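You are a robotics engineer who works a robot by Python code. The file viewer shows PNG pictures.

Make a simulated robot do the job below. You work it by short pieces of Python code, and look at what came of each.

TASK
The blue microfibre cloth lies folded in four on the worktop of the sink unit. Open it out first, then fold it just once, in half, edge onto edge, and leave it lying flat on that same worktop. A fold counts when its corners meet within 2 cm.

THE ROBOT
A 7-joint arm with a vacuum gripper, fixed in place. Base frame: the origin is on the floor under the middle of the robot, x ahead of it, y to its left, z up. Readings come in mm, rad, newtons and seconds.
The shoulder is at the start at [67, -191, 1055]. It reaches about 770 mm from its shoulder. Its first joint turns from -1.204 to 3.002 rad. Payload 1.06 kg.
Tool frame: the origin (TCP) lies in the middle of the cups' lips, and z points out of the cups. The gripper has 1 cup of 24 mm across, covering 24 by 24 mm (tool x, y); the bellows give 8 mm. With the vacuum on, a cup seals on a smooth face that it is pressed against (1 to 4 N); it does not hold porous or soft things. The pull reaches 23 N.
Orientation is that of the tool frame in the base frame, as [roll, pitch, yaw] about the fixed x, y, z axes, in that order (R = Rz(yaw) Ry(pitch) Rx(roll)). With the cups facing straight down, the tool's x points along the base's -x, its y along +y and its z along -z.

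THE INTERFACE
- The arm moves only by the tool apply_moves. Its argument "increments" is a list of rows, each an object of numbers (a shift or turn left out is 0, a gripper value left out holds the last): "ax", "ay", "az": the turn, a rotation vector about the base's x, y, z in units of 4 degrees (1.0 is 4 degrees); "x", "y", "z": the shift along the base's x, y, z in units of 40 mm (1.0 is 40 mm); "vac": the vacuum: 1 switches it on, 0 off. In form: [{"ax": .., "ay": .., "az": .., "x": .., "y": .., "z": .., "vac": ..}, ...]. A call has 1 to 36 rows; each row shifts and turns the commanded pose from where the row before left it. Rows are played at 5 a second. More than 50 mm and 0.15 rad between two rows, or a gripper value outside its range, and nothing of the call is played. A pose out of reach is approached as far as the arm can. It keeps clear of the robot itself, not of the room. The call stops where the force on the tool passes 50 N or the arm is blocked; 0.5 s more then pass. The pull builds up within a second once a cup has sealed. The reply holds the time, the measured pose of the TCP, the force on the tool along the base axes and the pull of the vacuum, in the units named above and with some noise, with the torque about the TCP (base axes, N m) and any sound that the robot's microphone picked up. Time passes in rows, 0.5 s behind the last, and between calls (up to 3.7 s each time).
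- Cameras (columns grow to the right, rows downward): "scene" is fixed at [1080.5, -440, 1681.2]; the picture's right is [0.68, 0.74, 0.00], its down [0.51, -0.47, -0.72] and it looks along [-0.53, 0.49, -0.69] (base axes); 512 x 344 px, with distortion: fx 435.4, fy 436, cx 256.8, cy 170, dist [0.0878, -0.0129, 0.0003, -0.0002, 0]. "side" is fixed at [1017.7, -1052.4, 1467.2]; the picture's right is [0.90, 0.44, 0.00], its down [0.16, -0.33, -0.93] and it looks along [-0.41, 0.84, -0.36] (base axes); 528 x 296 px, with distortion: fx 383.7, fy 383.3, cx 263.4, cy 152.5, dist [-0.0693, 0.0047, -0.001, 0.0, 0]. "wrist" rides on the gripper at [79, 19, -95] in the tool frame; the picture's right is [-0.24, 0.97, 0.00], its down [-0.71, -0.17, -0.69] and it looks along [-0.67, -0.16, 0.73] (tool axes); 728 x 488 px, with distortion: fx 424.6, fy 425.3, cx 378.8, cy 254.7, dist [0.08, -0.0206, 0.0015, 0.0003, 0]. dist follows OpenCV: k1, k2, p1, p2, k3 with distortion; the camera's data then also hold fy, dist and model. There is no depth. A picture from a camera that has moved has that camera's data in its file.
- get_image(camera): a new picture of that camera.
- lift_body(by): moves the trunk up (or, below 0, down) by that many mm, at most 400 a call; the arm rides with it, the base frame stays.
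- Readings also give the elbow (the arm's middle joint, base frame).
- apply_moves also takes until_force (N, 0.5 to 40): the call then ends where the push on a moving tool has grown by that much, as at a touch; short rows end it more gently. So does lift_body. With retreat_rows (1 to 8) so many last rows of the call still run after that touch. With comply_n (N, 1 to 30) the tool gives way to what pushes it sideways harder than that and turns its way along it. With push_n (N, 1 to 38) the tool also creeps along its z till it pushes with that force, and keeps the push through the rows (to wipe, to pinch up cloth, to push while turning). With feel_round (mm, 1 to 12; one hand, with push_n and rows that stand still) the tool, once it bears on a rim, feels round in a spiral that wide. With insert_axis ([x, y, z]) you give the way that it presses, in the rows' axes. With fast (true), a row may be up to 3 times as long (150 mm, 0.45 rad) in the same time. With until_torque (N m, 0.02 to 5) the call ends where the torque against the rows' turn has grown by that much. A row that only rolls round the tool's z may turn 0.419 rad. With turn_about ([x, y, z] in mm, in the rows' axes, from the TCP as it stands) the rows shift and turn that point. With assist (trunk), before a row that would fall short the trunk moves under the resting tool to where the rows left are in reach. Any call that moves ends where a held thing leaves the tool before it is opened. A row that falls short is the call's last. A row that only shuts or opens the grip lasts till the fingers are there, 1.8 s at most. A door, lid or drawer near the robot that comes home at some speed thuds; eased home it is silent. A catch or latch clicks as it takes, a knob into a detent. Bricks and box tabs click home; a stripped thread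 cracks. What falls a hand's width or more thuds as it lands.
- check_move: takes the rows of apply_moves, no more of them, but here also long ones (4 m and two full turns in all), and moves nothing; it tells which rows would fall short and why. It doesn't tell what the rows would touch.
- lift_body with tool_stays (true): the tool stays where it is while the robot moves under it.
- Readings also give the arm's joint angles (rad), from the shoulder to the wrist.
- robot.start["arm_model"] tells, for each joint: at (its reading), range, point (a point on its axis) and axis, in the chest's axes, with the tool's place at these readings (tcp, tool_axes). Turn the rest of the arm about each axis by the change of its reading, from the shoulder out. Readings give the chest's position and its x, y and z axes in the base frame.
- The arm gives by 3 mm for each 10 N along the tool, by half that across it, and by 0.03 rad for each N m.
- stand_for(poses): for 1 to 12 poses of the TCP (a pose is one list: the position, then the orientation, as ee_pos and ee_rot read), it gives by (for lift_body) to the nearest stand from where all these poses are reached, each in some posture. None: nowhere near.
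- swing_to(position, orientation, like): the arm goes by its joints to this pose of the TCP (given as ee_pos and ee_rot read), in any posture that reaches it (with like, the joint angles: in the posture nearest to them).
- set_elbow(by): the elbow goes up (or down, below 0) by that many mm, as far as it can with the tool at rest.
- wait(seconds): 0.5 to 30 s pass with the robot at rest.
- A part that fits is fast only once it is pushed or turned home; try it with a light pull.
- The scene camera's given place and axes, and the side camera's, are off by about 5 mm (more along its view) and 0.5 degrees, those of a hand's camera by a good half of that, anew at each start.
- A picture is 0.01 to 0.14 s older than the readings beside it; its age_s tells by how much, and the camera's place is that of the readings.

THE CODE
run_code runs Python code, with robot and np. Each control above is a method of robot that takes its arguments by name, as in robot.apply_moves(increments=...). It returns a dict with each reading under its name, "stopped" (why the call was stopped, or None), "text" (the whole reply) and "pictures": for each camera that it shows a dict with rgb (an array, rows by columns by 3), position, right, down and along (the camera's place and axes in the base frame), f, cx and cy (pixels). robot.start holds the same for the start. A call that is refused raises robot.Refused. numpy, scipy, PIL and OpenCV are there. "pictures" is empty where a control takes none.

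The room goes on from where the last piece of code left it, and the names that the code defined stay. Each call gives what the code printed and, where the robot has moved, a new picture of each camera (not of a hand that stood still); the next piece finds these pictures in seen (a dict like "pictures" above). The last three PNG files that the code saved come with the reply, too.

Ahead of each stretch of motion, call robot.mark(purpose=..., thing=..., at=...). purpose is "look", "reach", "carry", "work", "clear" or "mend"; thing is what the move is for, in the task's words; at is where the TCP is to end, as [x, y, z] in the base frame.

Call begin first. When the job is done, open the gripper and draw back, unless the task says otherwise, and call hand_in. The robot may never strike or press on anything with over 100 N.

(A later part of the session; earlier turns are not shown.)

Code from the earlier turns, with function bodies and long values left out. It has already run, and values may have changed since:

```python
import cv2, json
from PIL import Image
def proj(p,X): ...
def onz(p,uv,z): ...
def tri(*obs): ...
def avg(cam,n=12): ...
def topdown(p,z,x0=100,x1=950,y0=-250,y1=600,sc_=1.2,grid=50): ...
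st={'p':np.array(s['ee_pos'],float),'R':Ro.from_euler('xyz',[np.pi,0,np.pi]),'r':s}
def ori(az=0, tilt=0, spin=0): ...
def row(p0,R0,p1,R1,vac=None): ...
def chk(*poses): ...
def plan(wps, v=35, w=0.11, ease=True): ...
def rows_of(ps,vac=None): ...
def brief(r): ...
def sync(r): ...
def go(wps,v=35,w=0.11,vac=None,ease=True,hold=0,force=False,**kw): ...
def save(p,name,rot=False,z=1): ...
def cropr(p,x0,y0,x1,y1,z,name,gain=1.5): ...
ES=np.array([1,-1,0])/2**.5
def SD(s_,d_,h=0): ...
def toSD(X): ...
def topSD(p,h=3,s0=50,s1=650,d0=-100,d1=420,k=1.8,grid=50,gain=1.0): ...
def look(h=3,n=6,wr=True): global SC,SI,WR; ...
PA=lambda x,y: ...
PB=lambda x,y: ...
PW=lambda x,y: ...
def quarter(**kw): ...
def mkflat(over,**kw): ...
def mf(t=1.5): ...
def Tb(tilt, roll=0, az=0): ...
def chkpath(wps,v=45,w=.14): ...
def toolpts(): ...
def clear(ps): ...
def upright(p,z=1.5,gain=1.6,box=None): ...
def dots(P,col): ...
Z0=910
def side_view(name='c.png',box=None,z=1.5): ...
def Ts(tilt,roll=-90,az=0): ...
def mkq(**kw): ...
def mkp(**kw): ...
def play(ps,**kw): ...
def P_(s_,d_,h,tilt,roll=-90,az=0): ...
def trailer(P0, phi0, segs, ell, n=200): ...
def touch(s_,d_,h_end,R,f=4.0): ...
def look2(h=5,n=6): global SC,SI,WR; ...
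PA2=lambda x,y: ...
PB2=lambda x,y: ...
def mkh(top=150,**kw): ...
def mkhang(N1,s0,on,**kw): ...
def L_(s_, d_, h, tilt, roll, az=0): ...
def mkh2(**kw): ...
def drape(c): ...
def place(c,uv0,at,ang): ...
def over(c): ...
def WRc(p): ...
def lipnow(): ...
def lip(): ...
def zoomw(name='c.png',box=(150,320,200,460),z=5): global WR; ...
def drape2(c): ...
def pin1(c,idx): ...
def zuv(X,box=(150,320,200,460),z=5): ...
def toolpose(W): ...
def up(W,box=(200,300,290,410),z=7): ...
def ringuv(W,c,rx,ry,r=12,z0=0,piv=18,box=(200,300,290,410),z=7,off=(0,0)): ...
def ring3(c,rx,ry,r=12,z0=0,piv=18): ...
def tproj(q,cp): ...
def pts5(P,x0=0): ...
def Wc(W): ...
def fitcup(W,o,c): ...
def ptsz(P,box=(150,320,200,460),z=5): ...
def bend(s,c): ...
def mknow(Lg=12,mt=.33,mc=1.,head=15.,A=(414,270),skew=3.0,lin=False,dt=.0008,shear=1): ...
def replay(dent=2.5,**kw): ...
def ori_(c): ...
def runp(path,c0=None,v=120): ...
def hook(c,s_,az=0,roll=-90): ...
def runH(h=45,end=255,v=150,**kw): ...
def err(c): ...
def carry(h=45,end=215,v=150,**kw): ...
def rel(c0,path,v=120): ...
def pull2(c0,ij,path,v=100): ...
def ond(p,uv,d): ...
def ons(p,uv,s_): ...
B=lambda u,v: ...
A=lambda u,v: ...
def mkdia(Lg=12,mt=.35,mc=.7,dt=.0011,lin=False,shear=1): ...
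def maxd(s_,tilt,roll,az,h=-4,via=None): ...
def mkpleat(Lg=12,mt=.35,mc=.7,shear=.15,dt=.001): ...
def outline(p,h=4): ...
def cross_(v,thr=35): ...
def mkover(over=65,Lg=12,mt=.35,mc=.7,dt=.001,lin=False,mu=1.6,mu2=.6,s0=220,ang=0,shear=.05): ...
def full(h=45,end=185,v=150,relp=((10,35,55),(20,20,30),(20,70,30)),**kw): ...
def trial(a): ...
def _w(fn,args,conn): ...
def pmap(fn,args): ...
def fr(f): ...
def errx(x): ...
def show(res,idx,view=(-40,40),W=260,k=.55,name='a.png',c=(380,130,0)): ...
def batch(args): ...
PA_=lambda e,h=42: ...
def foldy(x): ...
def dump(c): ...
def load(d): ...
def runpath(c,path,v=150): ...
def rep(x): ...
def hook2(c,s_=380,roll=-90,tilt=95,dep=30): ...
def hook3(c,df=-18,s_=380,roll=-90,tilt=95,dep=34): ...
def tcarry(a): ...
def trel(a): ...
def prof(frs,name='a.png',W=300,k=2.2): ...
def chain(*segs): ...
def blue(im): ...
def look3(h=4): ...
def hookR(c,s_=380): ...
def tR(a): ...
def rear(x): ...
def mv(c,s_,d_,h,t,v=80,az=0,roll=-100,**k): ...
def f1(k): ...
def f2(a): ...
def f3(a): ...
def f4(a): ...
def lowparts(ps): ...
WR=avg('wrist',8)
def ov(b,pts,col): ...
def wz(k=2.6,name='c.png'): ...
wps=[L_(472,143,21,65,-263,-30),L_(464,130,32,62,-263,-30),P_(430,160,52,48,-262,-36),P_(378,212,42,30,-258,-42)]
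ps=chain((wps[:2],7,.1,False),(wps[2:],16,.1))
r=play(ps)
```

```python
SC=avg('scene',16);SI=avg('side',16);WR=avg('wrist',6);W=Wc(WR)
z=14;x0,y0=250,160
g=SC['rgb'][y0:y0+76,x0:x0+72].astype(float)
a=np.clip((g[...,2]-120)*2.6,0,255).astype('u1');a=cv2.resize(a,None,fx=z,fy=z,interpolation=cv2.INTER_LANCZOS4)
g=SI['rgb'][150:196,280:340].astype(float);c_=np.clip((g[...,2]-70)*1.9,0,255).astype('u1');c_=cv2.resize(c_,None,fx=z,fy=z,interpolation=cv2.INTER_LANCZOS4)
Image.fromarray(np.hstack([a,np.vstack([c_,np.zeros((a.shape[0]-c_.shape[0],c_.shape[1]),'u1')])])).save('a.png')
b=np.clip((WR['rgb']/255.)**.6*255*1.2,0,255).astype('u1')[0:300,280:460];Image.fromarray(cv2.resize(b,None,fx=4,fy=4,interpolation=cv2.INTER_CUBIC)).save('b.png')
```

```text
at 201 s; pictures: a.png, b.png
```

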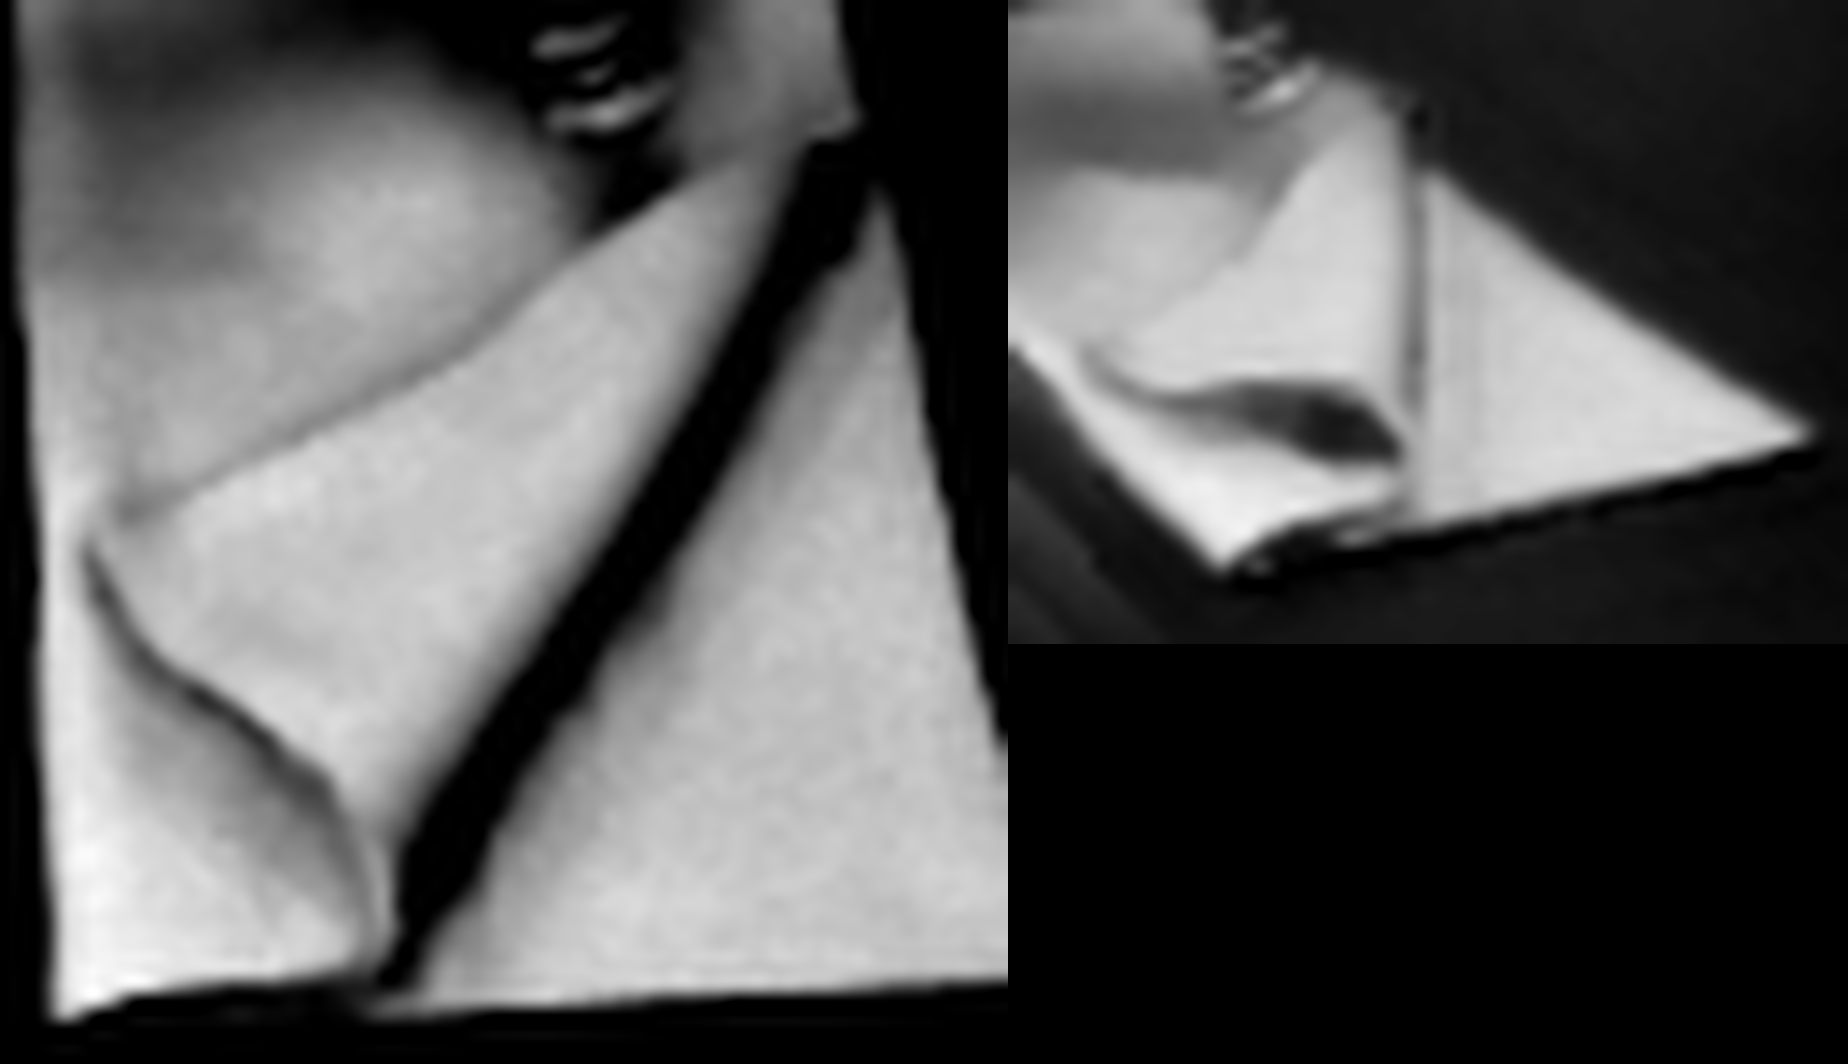

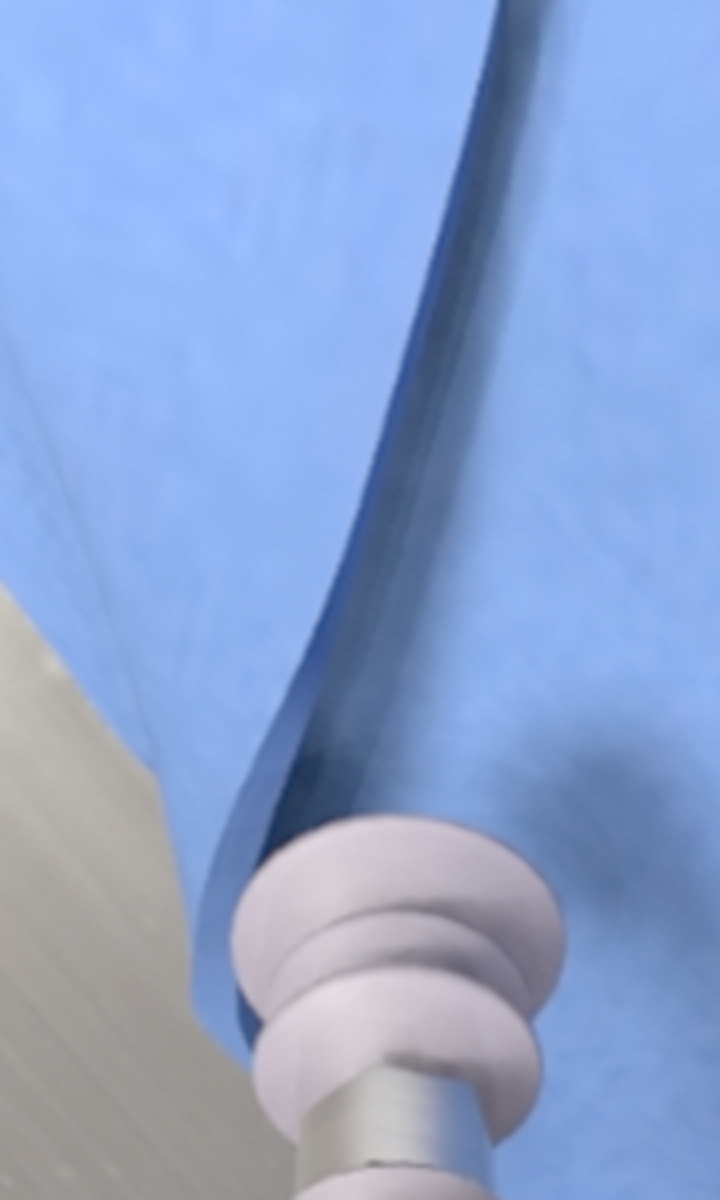

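```python
A=lambda x,y:(250+(x+.5)/14-.5,160+(y+.5)/14-.5);B=lambda x,y:(280+(x-1008+.5)/14-.5,150+(y+.5)/14-.5)
hw=np.array([(280+x/4,y/4) for x,y in ((497,0),(455,170),(410,335),(355,520),(310,640),(250,770),(205,890),(192,990))])
for uv in ((300,440),(380,402),(470,355),(540,292),(620,232),(700,178),(770,140),(850,120)):
    best=[]
    for h in np.arange(4,55,.5):
        X=onz(SC,A(*uv),Z0+h)-5*ES;q=np.ravel(proj(W,X));best.append((round(abs(q[0]-np.interp(q[1],hw[:,1],hw[:,0])),1),toSD(X).round().tolist(),q.round().tolist()))
    print(uv,min(best))
for nm,a_,b_ in (('tip',(90,530),(1090,345)),('valley',(165,665),(1170,393)),('arch',(325,770),(1330,378)),('crease end',(385,960),(1412,480)),('far corner',(1030,975),(1812,430)),('fold end',(52,1020),(1222,572)),('apex',(855,120),(1425,108))):
    X,e=tri((SC,A(*a_)),(SI,B(*b_)));print(nm,toSD(X),e)
```

```text
(300, 440) (np.float64(0.7), [444.0, 158.0, 21.0], [405.0, -185.0])
(380, 402) (np.float64(0.2), [431.0, 172.0, 18.0], [404.0, -56.0])
(470, 355) (np.float64(0.5), [419.0, 187.0, 16.0], [395.0, 41.0])
(540, 292) (np.float64(0.8), [409.0, 199.0, 23.0], [375.0, 106.0])
(620, 232) (np.float64(0.6), [400.0, 213.0, 29.0], [355.0, 164.0])
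(700, 178) (np.float64(0.8), [392.0, 226.0, 35.0], [335.0, 210.0])
(770, 140) (np.float64(0.2), [384.0, 238.0, 36.0], [328.0, 243.0])
(850, 120) (np.float64(0.5), [375.0, 253.0, 33.0], [328.0, 266.0])
tip [473.4 122.4  26.1] [np.float64(2.3), np.float64(2.3)]
valley [496.5 134.6  21. ] [np.float64(3.7), np.float64(3.7)]
arch [529.4 160.6  35.3] [np.float64(4.1), np.float64(4.1)]
crease end [553.8 170.7  18.9] [np.float64(4.1), np.float64(4.1)]
far corner [552.  272.7  16.1] [np.float64(2.0), np.float64(2.0)]
fold end [560.7 119.9   8.1] [np.float64(2.6), np.float64(2.6)]
apex [379.4 252.9  34.2] [np.float64(1.4), np.float64(1.4)]
at 201 s; pictures: none, as the robot has not moved
```

```python
w0=[P_(383,215,26,22,-264,-53),P_(383.5,215.5,15.3,20,-266,-55),P_(391.5,221.5,15.3,21,-266,-55)]
w1=[P_(403,217.5,18,35,-235,-55),P_(413,206,18.4,38,-185,-55)]
ps=chain((w0,7,.1),(w1,7,.14))
print(clear(ps),lowparts(ps),len(ps))
print(chkpath(w0+w1+[P_(425,190,18.4,38,-120,-55),P_(439,169,18.4,36,-40,-55),P_(470,205,24,38,-60,-35),P_(495,240,30,42,-70,-25)]))
robot.mark(purpose="reach",thing="blue microfibre cloth",at=w1[-1][0].round().tolist())
r=play(ps); print(toSD(r['elbow']),lip())
look2(8)
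```

```text
(11.0, 7, [0.0, 12.0, 0.0]) (np.float64(28.1), 17, [-44.0, 16.0, -48.0], [358.0, 168.0, 28.0]) 20
every row is in reach
{'stopped': None, 'time_s': 205.8, 'ee_pos': [591.2, 120.0, 928.6], 'ee_rot': [-3.079, -0.655, -0.279], 'contact_force': [0.4, -0.1, 0.2], 'pull': 0.0, 'joint angles': [2.093, -0.161, -1.363, 0.908, -2.311, 1.499, 1.285], 'elbow': [361.5, -116.4, 1064.8]}
  > joints allow a turn about the tool's z of: [1.92, -4.363]
at [414.5 203.8  18.6]
[ 419.2 -125.8  154.8] [406.5 198.7  11.3]
at 206 s; pictures: scene, wrist, side, a.png, b.png, c.png
```

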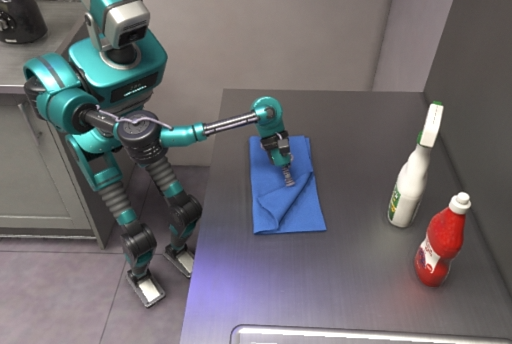

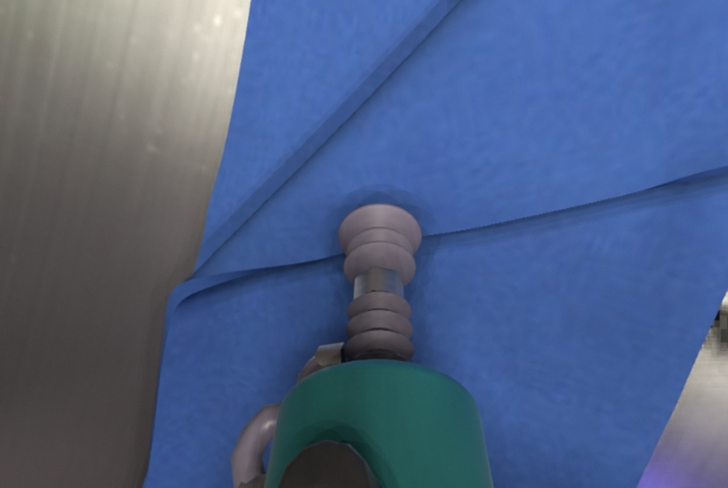

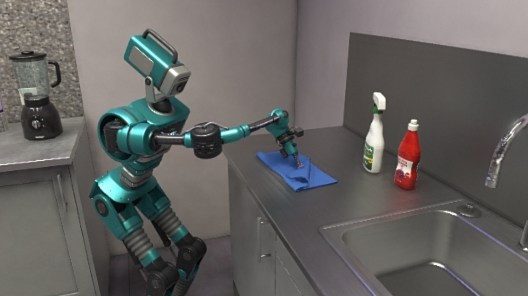

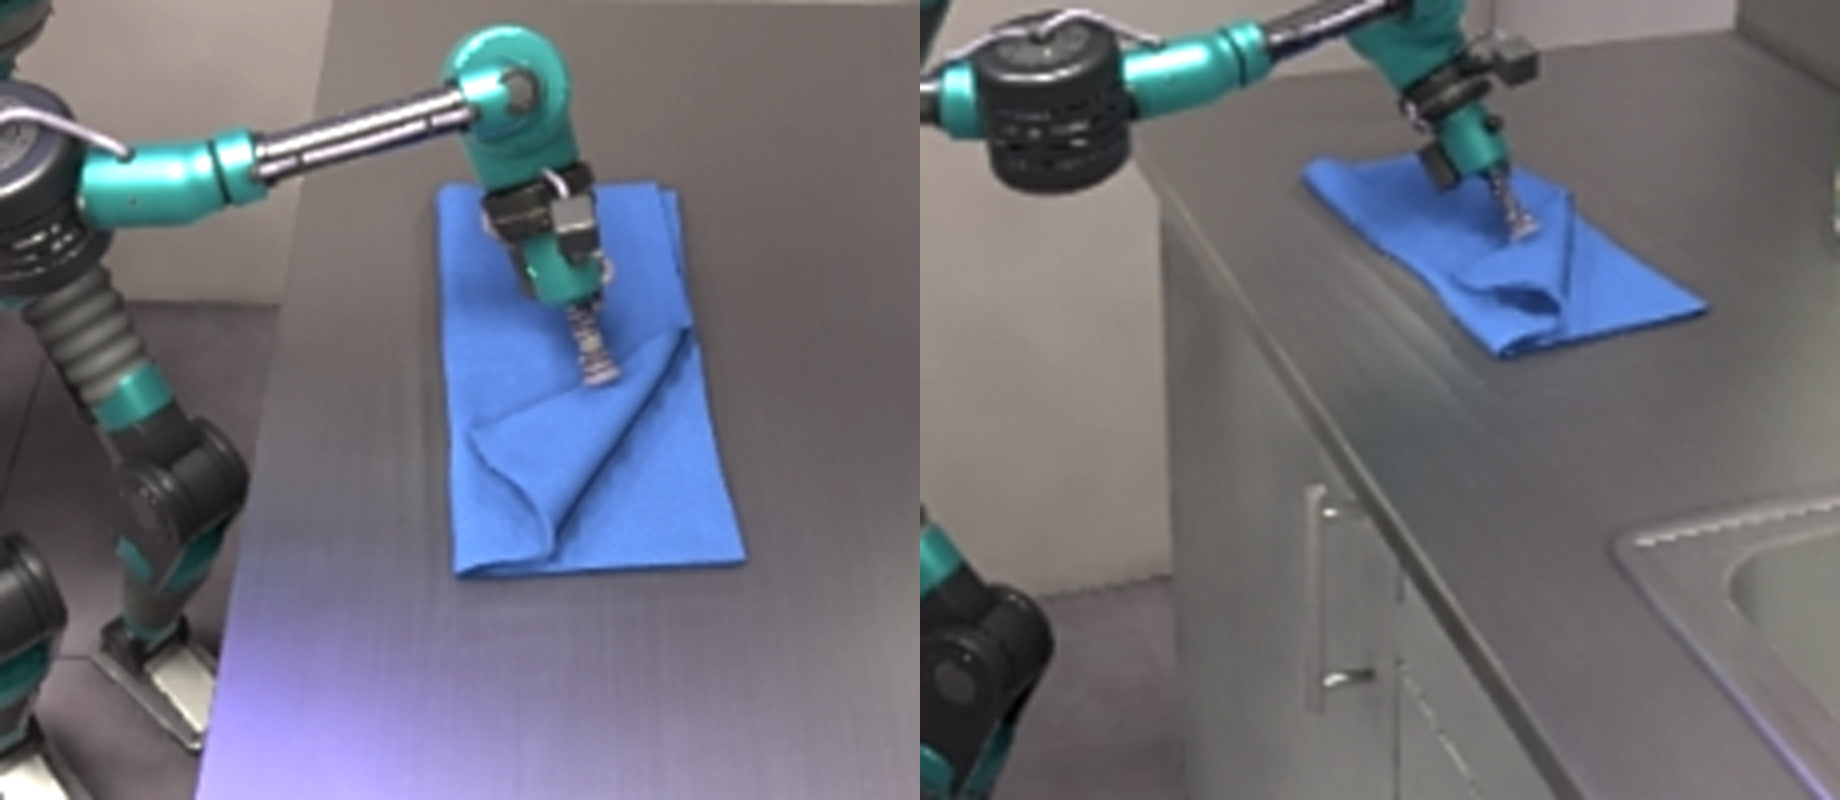

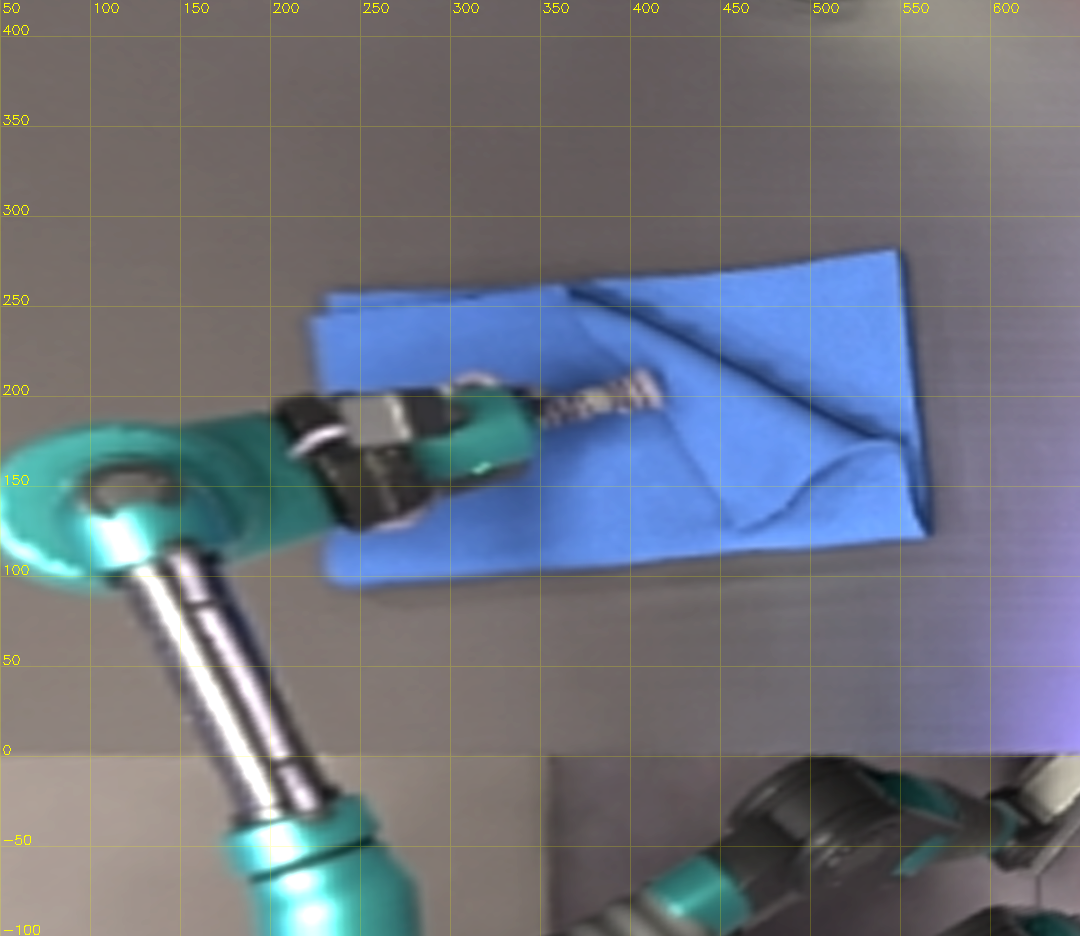

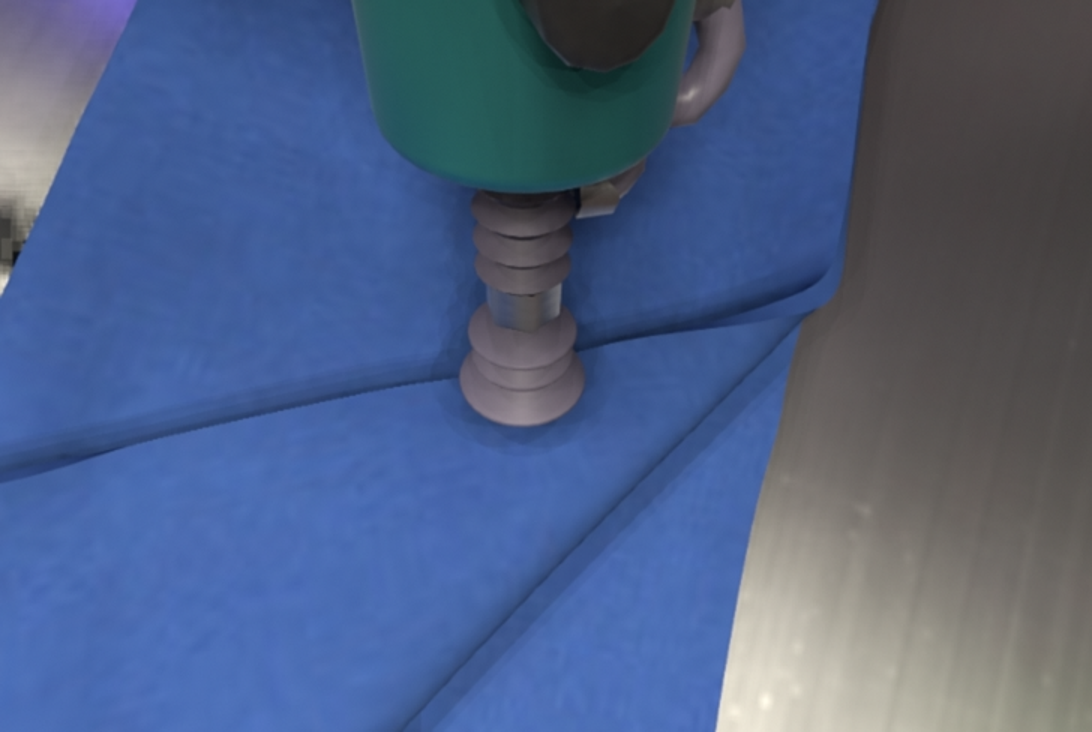

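```python
SC=avg('scene',12);W=Wc(WR)
hw=np.array([(190,284),(240,271),(340,255),(421,235),(480,226),(550,212),(650,187),(728,166)])
z=14;x0,y0=250,160
g=SC['rgb'][y0:y0+76,x0:x0+72].astype(float)
a=np.clip((g[...,2]-120)*2.6,0,255).astype('u1');a=cv2.cvtColor(cv2.resize(a,None,fx=z,fy=z,interpolation=cv2.INTER_LANCZOS4),cv2.COLOR_GRAY2RGB)
for uv in hw:
    print(uv,[toSD(onz(W,uv,Z0+h)).round().tolist() for h in (12,18,24,30)])
    for h,col in ((12,(255,0,0)),(18,(0,255,0)),(24,(0,128,255)),(30,(255,255,0))):
        u=np.ravel(proj(SC,onz(W,uv,Z0+h)+5*ES));cv2.circle(a,(int((u[0]-x0+.5)*z),int((u[1]-y0+.5)*z)),4,col,-1)
Image.fromarray(a).save('a.png')
for uv in ((200,275),(300,168),(400,68),(462,0)):print('crease',[toSD(onz(W,uv,Z0+h)).round().tolist() for h in (12,18)])
```

```text
[190 284] [[377.0, 259.0, 12.0], [380.0, 255.0, 18.0], [382.0, 252.0, 24.0], [385.0, 248.0, 30.0]]
[240 271] [[388.0, 244.0, 12.0], [390.0, 241.0, 18.0], [392.0, 238.0, 24.0], [394.0, 235.0, 30.0]]
[340 255] [[405.0, 214.0, 12.0], [407.0, 213.0, 18.0], [408.0, 211.0, 24.0], [409.0, 210.0, 30.0]]
[421 235] [[420.0, 193.0, 12.0], [421.0, 193.0, 18.0], [421.0, 192.0, 24.0], [422.0, 192.0, 30.0]]
[480 226] [[429.0, 178.0, 12.0], [429.0, 178.0, 18.0], [429.0, 179.0, 24.0], [429.0, 179.0, 30.0]]
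[550 212] [[439.0, 162.0, 12.0], [439.0, 163.0, 18.0], [438.0, 164.0, 24.0], [438.0, 165.0, 30.0]]
[650 187] [[453.0, 142.0, 12.0], [452.0, 144.0, 18.0], [451.0, 146.0, 24.0], [450.0, 148.0, 30.0]]
[728 166] [[463.0, 129.0, 12.0], [462.0, 131.0, 18.0], [460.0, 134.0, 24.0], [459.0, 137.0, 30.0]]
crease [[381.0, 256.0, 12.0], [384.0, 253.0, 18.0]]
crease [[426.0, 235.0, 12.0], [426.0, 233.0, 18.0]]
crease [[462.0, 216.0, 12.0], [461.0, 214.0, 18.0]]
crease [[483.0, 206.0, 12.0], [480.0, 205.0, 18.0]]
at 206 s; pictures: a.png
```

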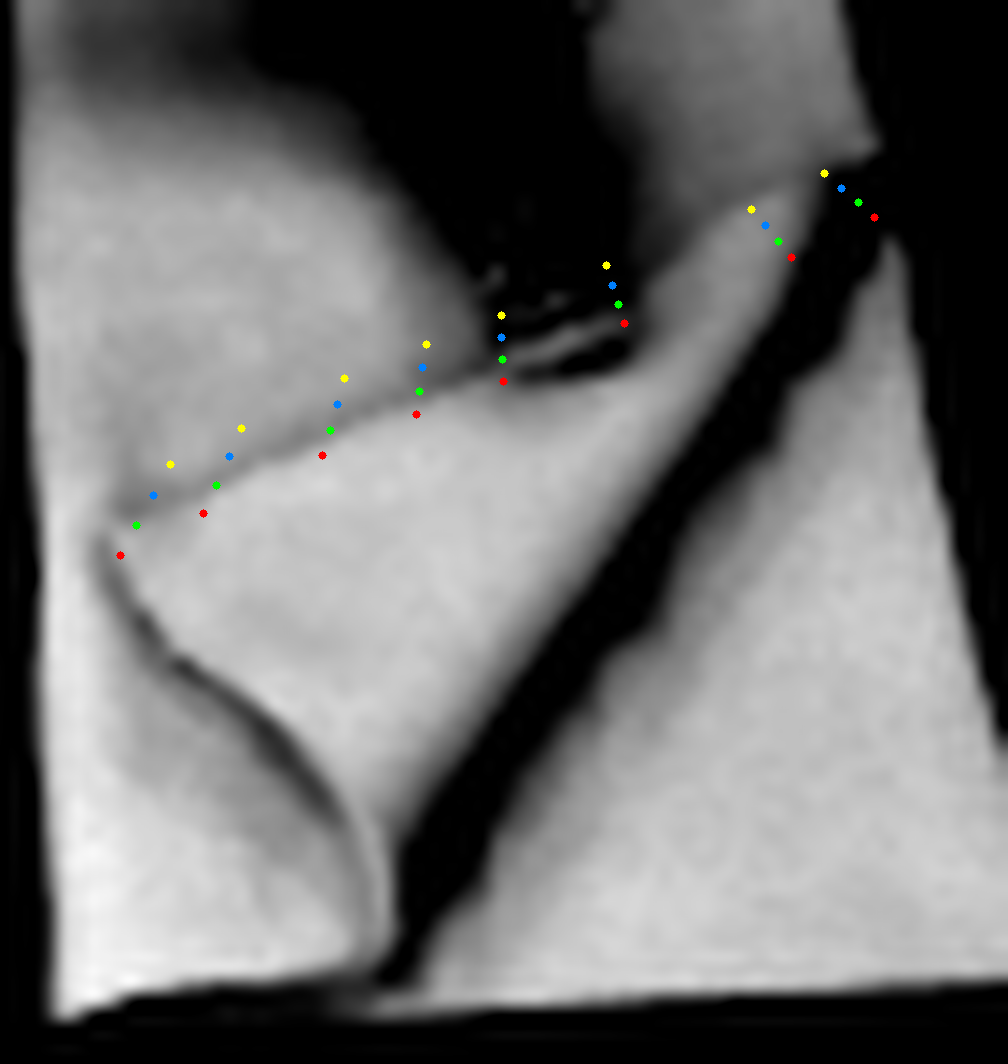

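```python
w0=[L_(411,190,11.5,42,-150,-52),L_(420,181,11,50,-112,-47)]
w1=[L_(437,200.5,11,52,-108,-43)]
ps=chain((w0,7,.14,False),(w1,5,.14))
print(clear(ps),lowparts(ps),len(ps))
print(chkpath(w0+w1+[L_(455,220,11,52,-105,-38),L_(475,245,40,52,-105,-35)]))
robot.mark(purpose="work",thing="blue microfibre cloth",at=w1[-1][0].round().tolist())
r=play(ps); print(toSD(r['elbow']),lip())
look2(8);wz(1.8)
```

```text
(11.0, 11, [-5.0, -11.0, 0.0]) (np.float64(23.4), 5, [-44.0, -16.0, -48.0], [379.0, 140.0, 23.0]) 17
every row is in reach
{'stopped': None, 'time_s': 209.5, 'ee_pos': [610.0, 100.2, 929.0], 'ee_rot': [2.263, -0.25, 1.403], 'contact_force': [0.9, 0.1, 0.5], 'pull': 0.1, 'joint angles': [2.204, 0.003, -1.642, 1.175, -2.295, 1.216, 0.052], 'elbow': [365.4, -165.1, 1087.9]}
  > joints allow a turn about the tool's z of: [3.316, -3.142]
at [441.8 203.1  19. ]
[ 456.4 -157.5  177.9] [436.5 197.9   9.6]
at 210 s; pictures: scene, wrist, side, a.png, b.png, c.png
```

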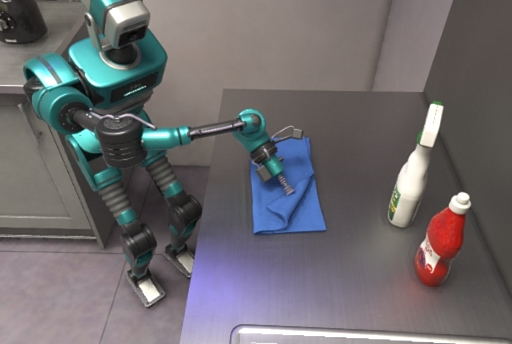

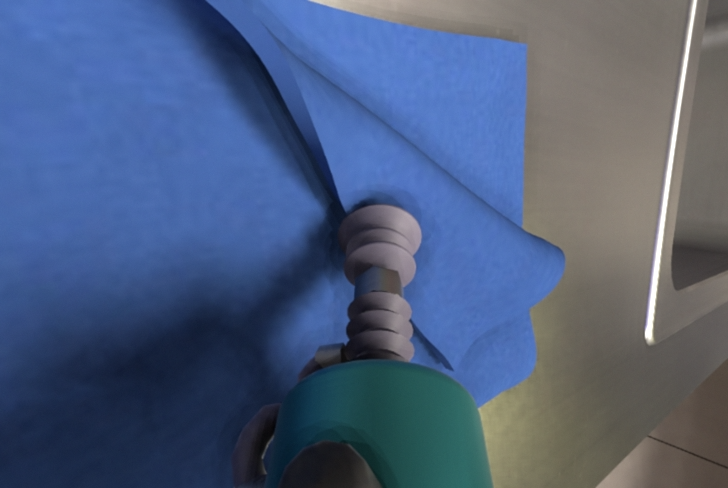

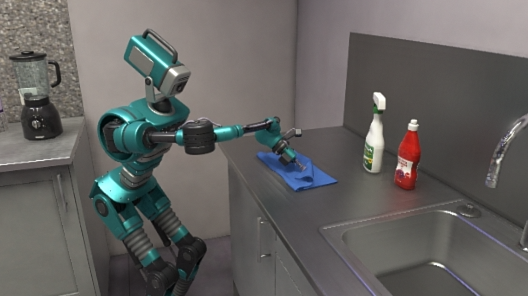

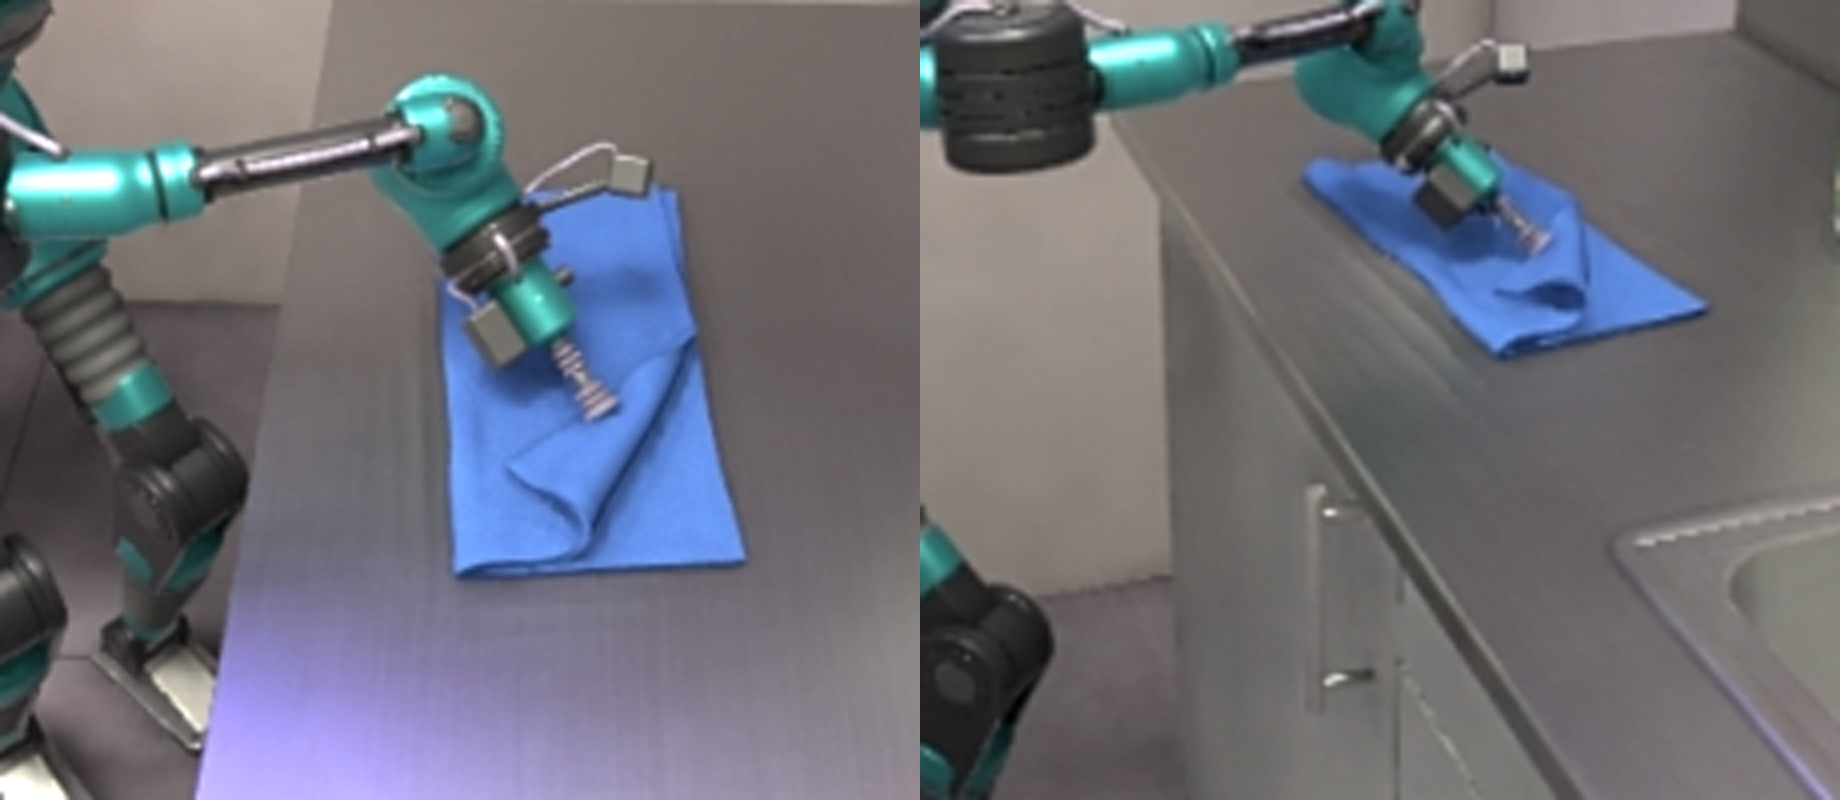

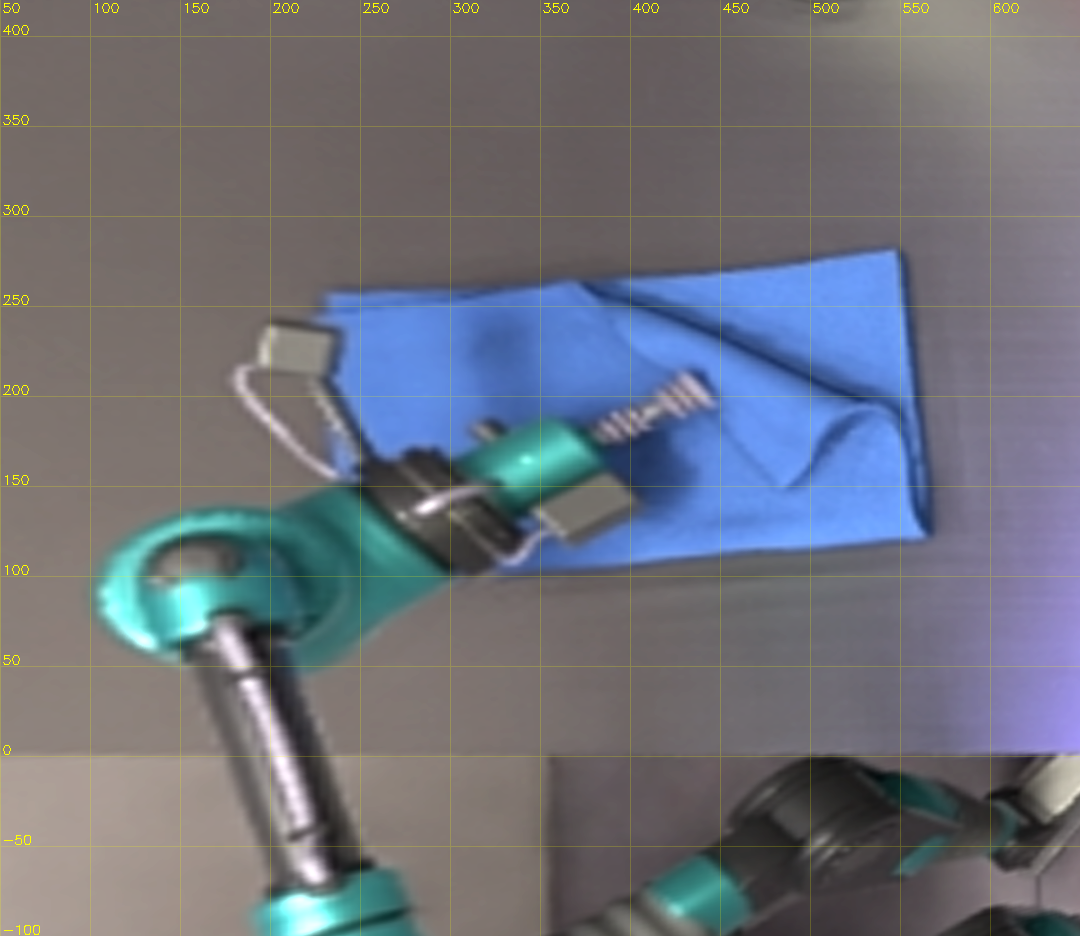

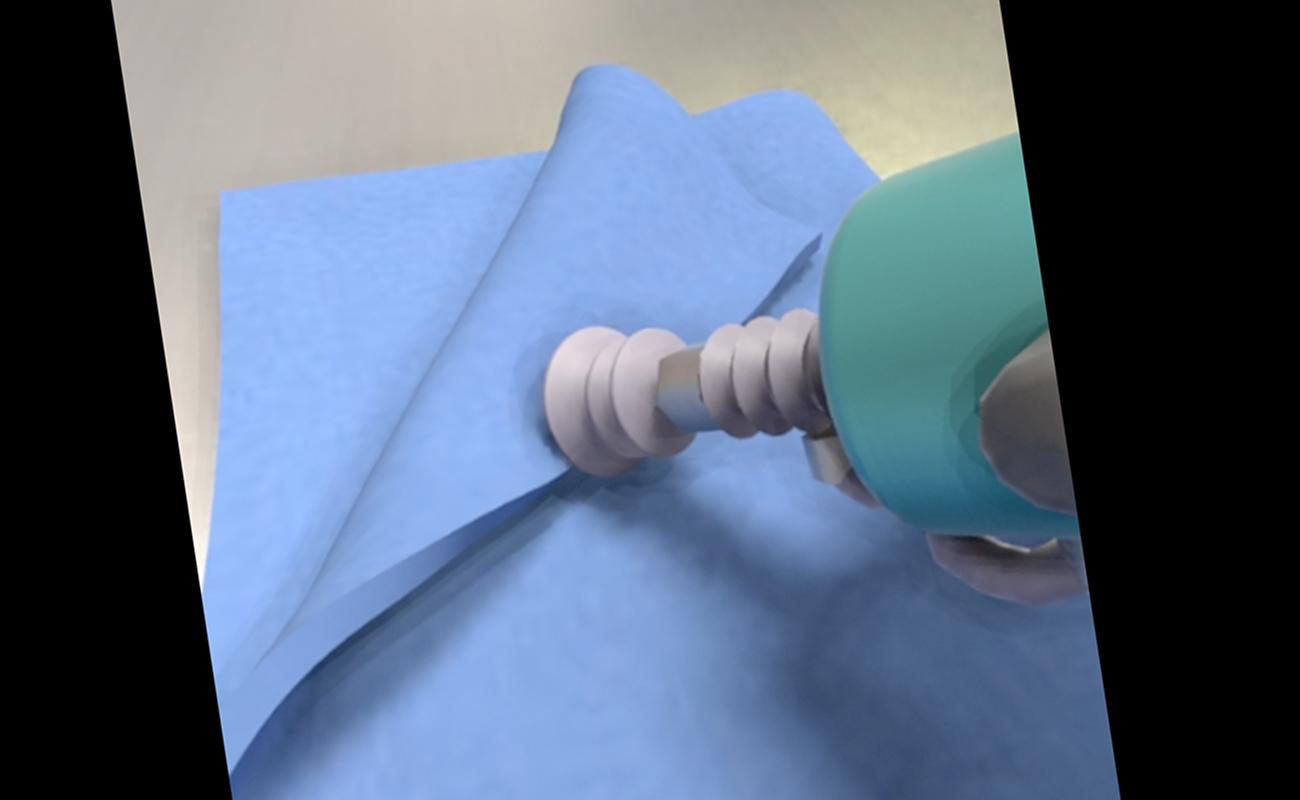

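```python
w1=[L_(440,204,12,52,-108,-43),L_(456,223,12.3,54,-106,-39)]
ps=chain((w1,6,.14))
print(clear(ps),lowparts(ps),len(ps))
robot.mark(purpose="work",thing="blue microfibre cloth",at=w1[-1][0].round().tolist())
r=play(ps); print(toSD(r['elbow']),lip())
look2(8);wz(1.8)
```

```text
(11.6, 0, [-5.0, -11.0, 0.0]) (np.float64(27.9), 0, [-44.0, -16.0, -48.0], [433.0, 142.0, 28.0]) 6
{'stopped': None, 'time_s': 211.1, 'ee_pos': [638.2, 103.4, 932.8], 'ee_rot': [2.22, -0.225, 1.503], 'contact_force': [1.0, -0.3, -0.8], 'pull': 0.0, 'joint angles': [2.185, -0.005, -1.639, 1.065, -2.3, 1.086, -0.096], 'elbow': [367.2, -161.7, 1086.7]}
  > joints allow a turn about the tool's z of: [3.491, -2.967]
at [459.5 225.3  22.8]
[ 455.3 -153.8  176.7] [455.1 219.8  13.1]
at 212 s; pictures: scene, wrist, side, a.png, b.png, c.png
```

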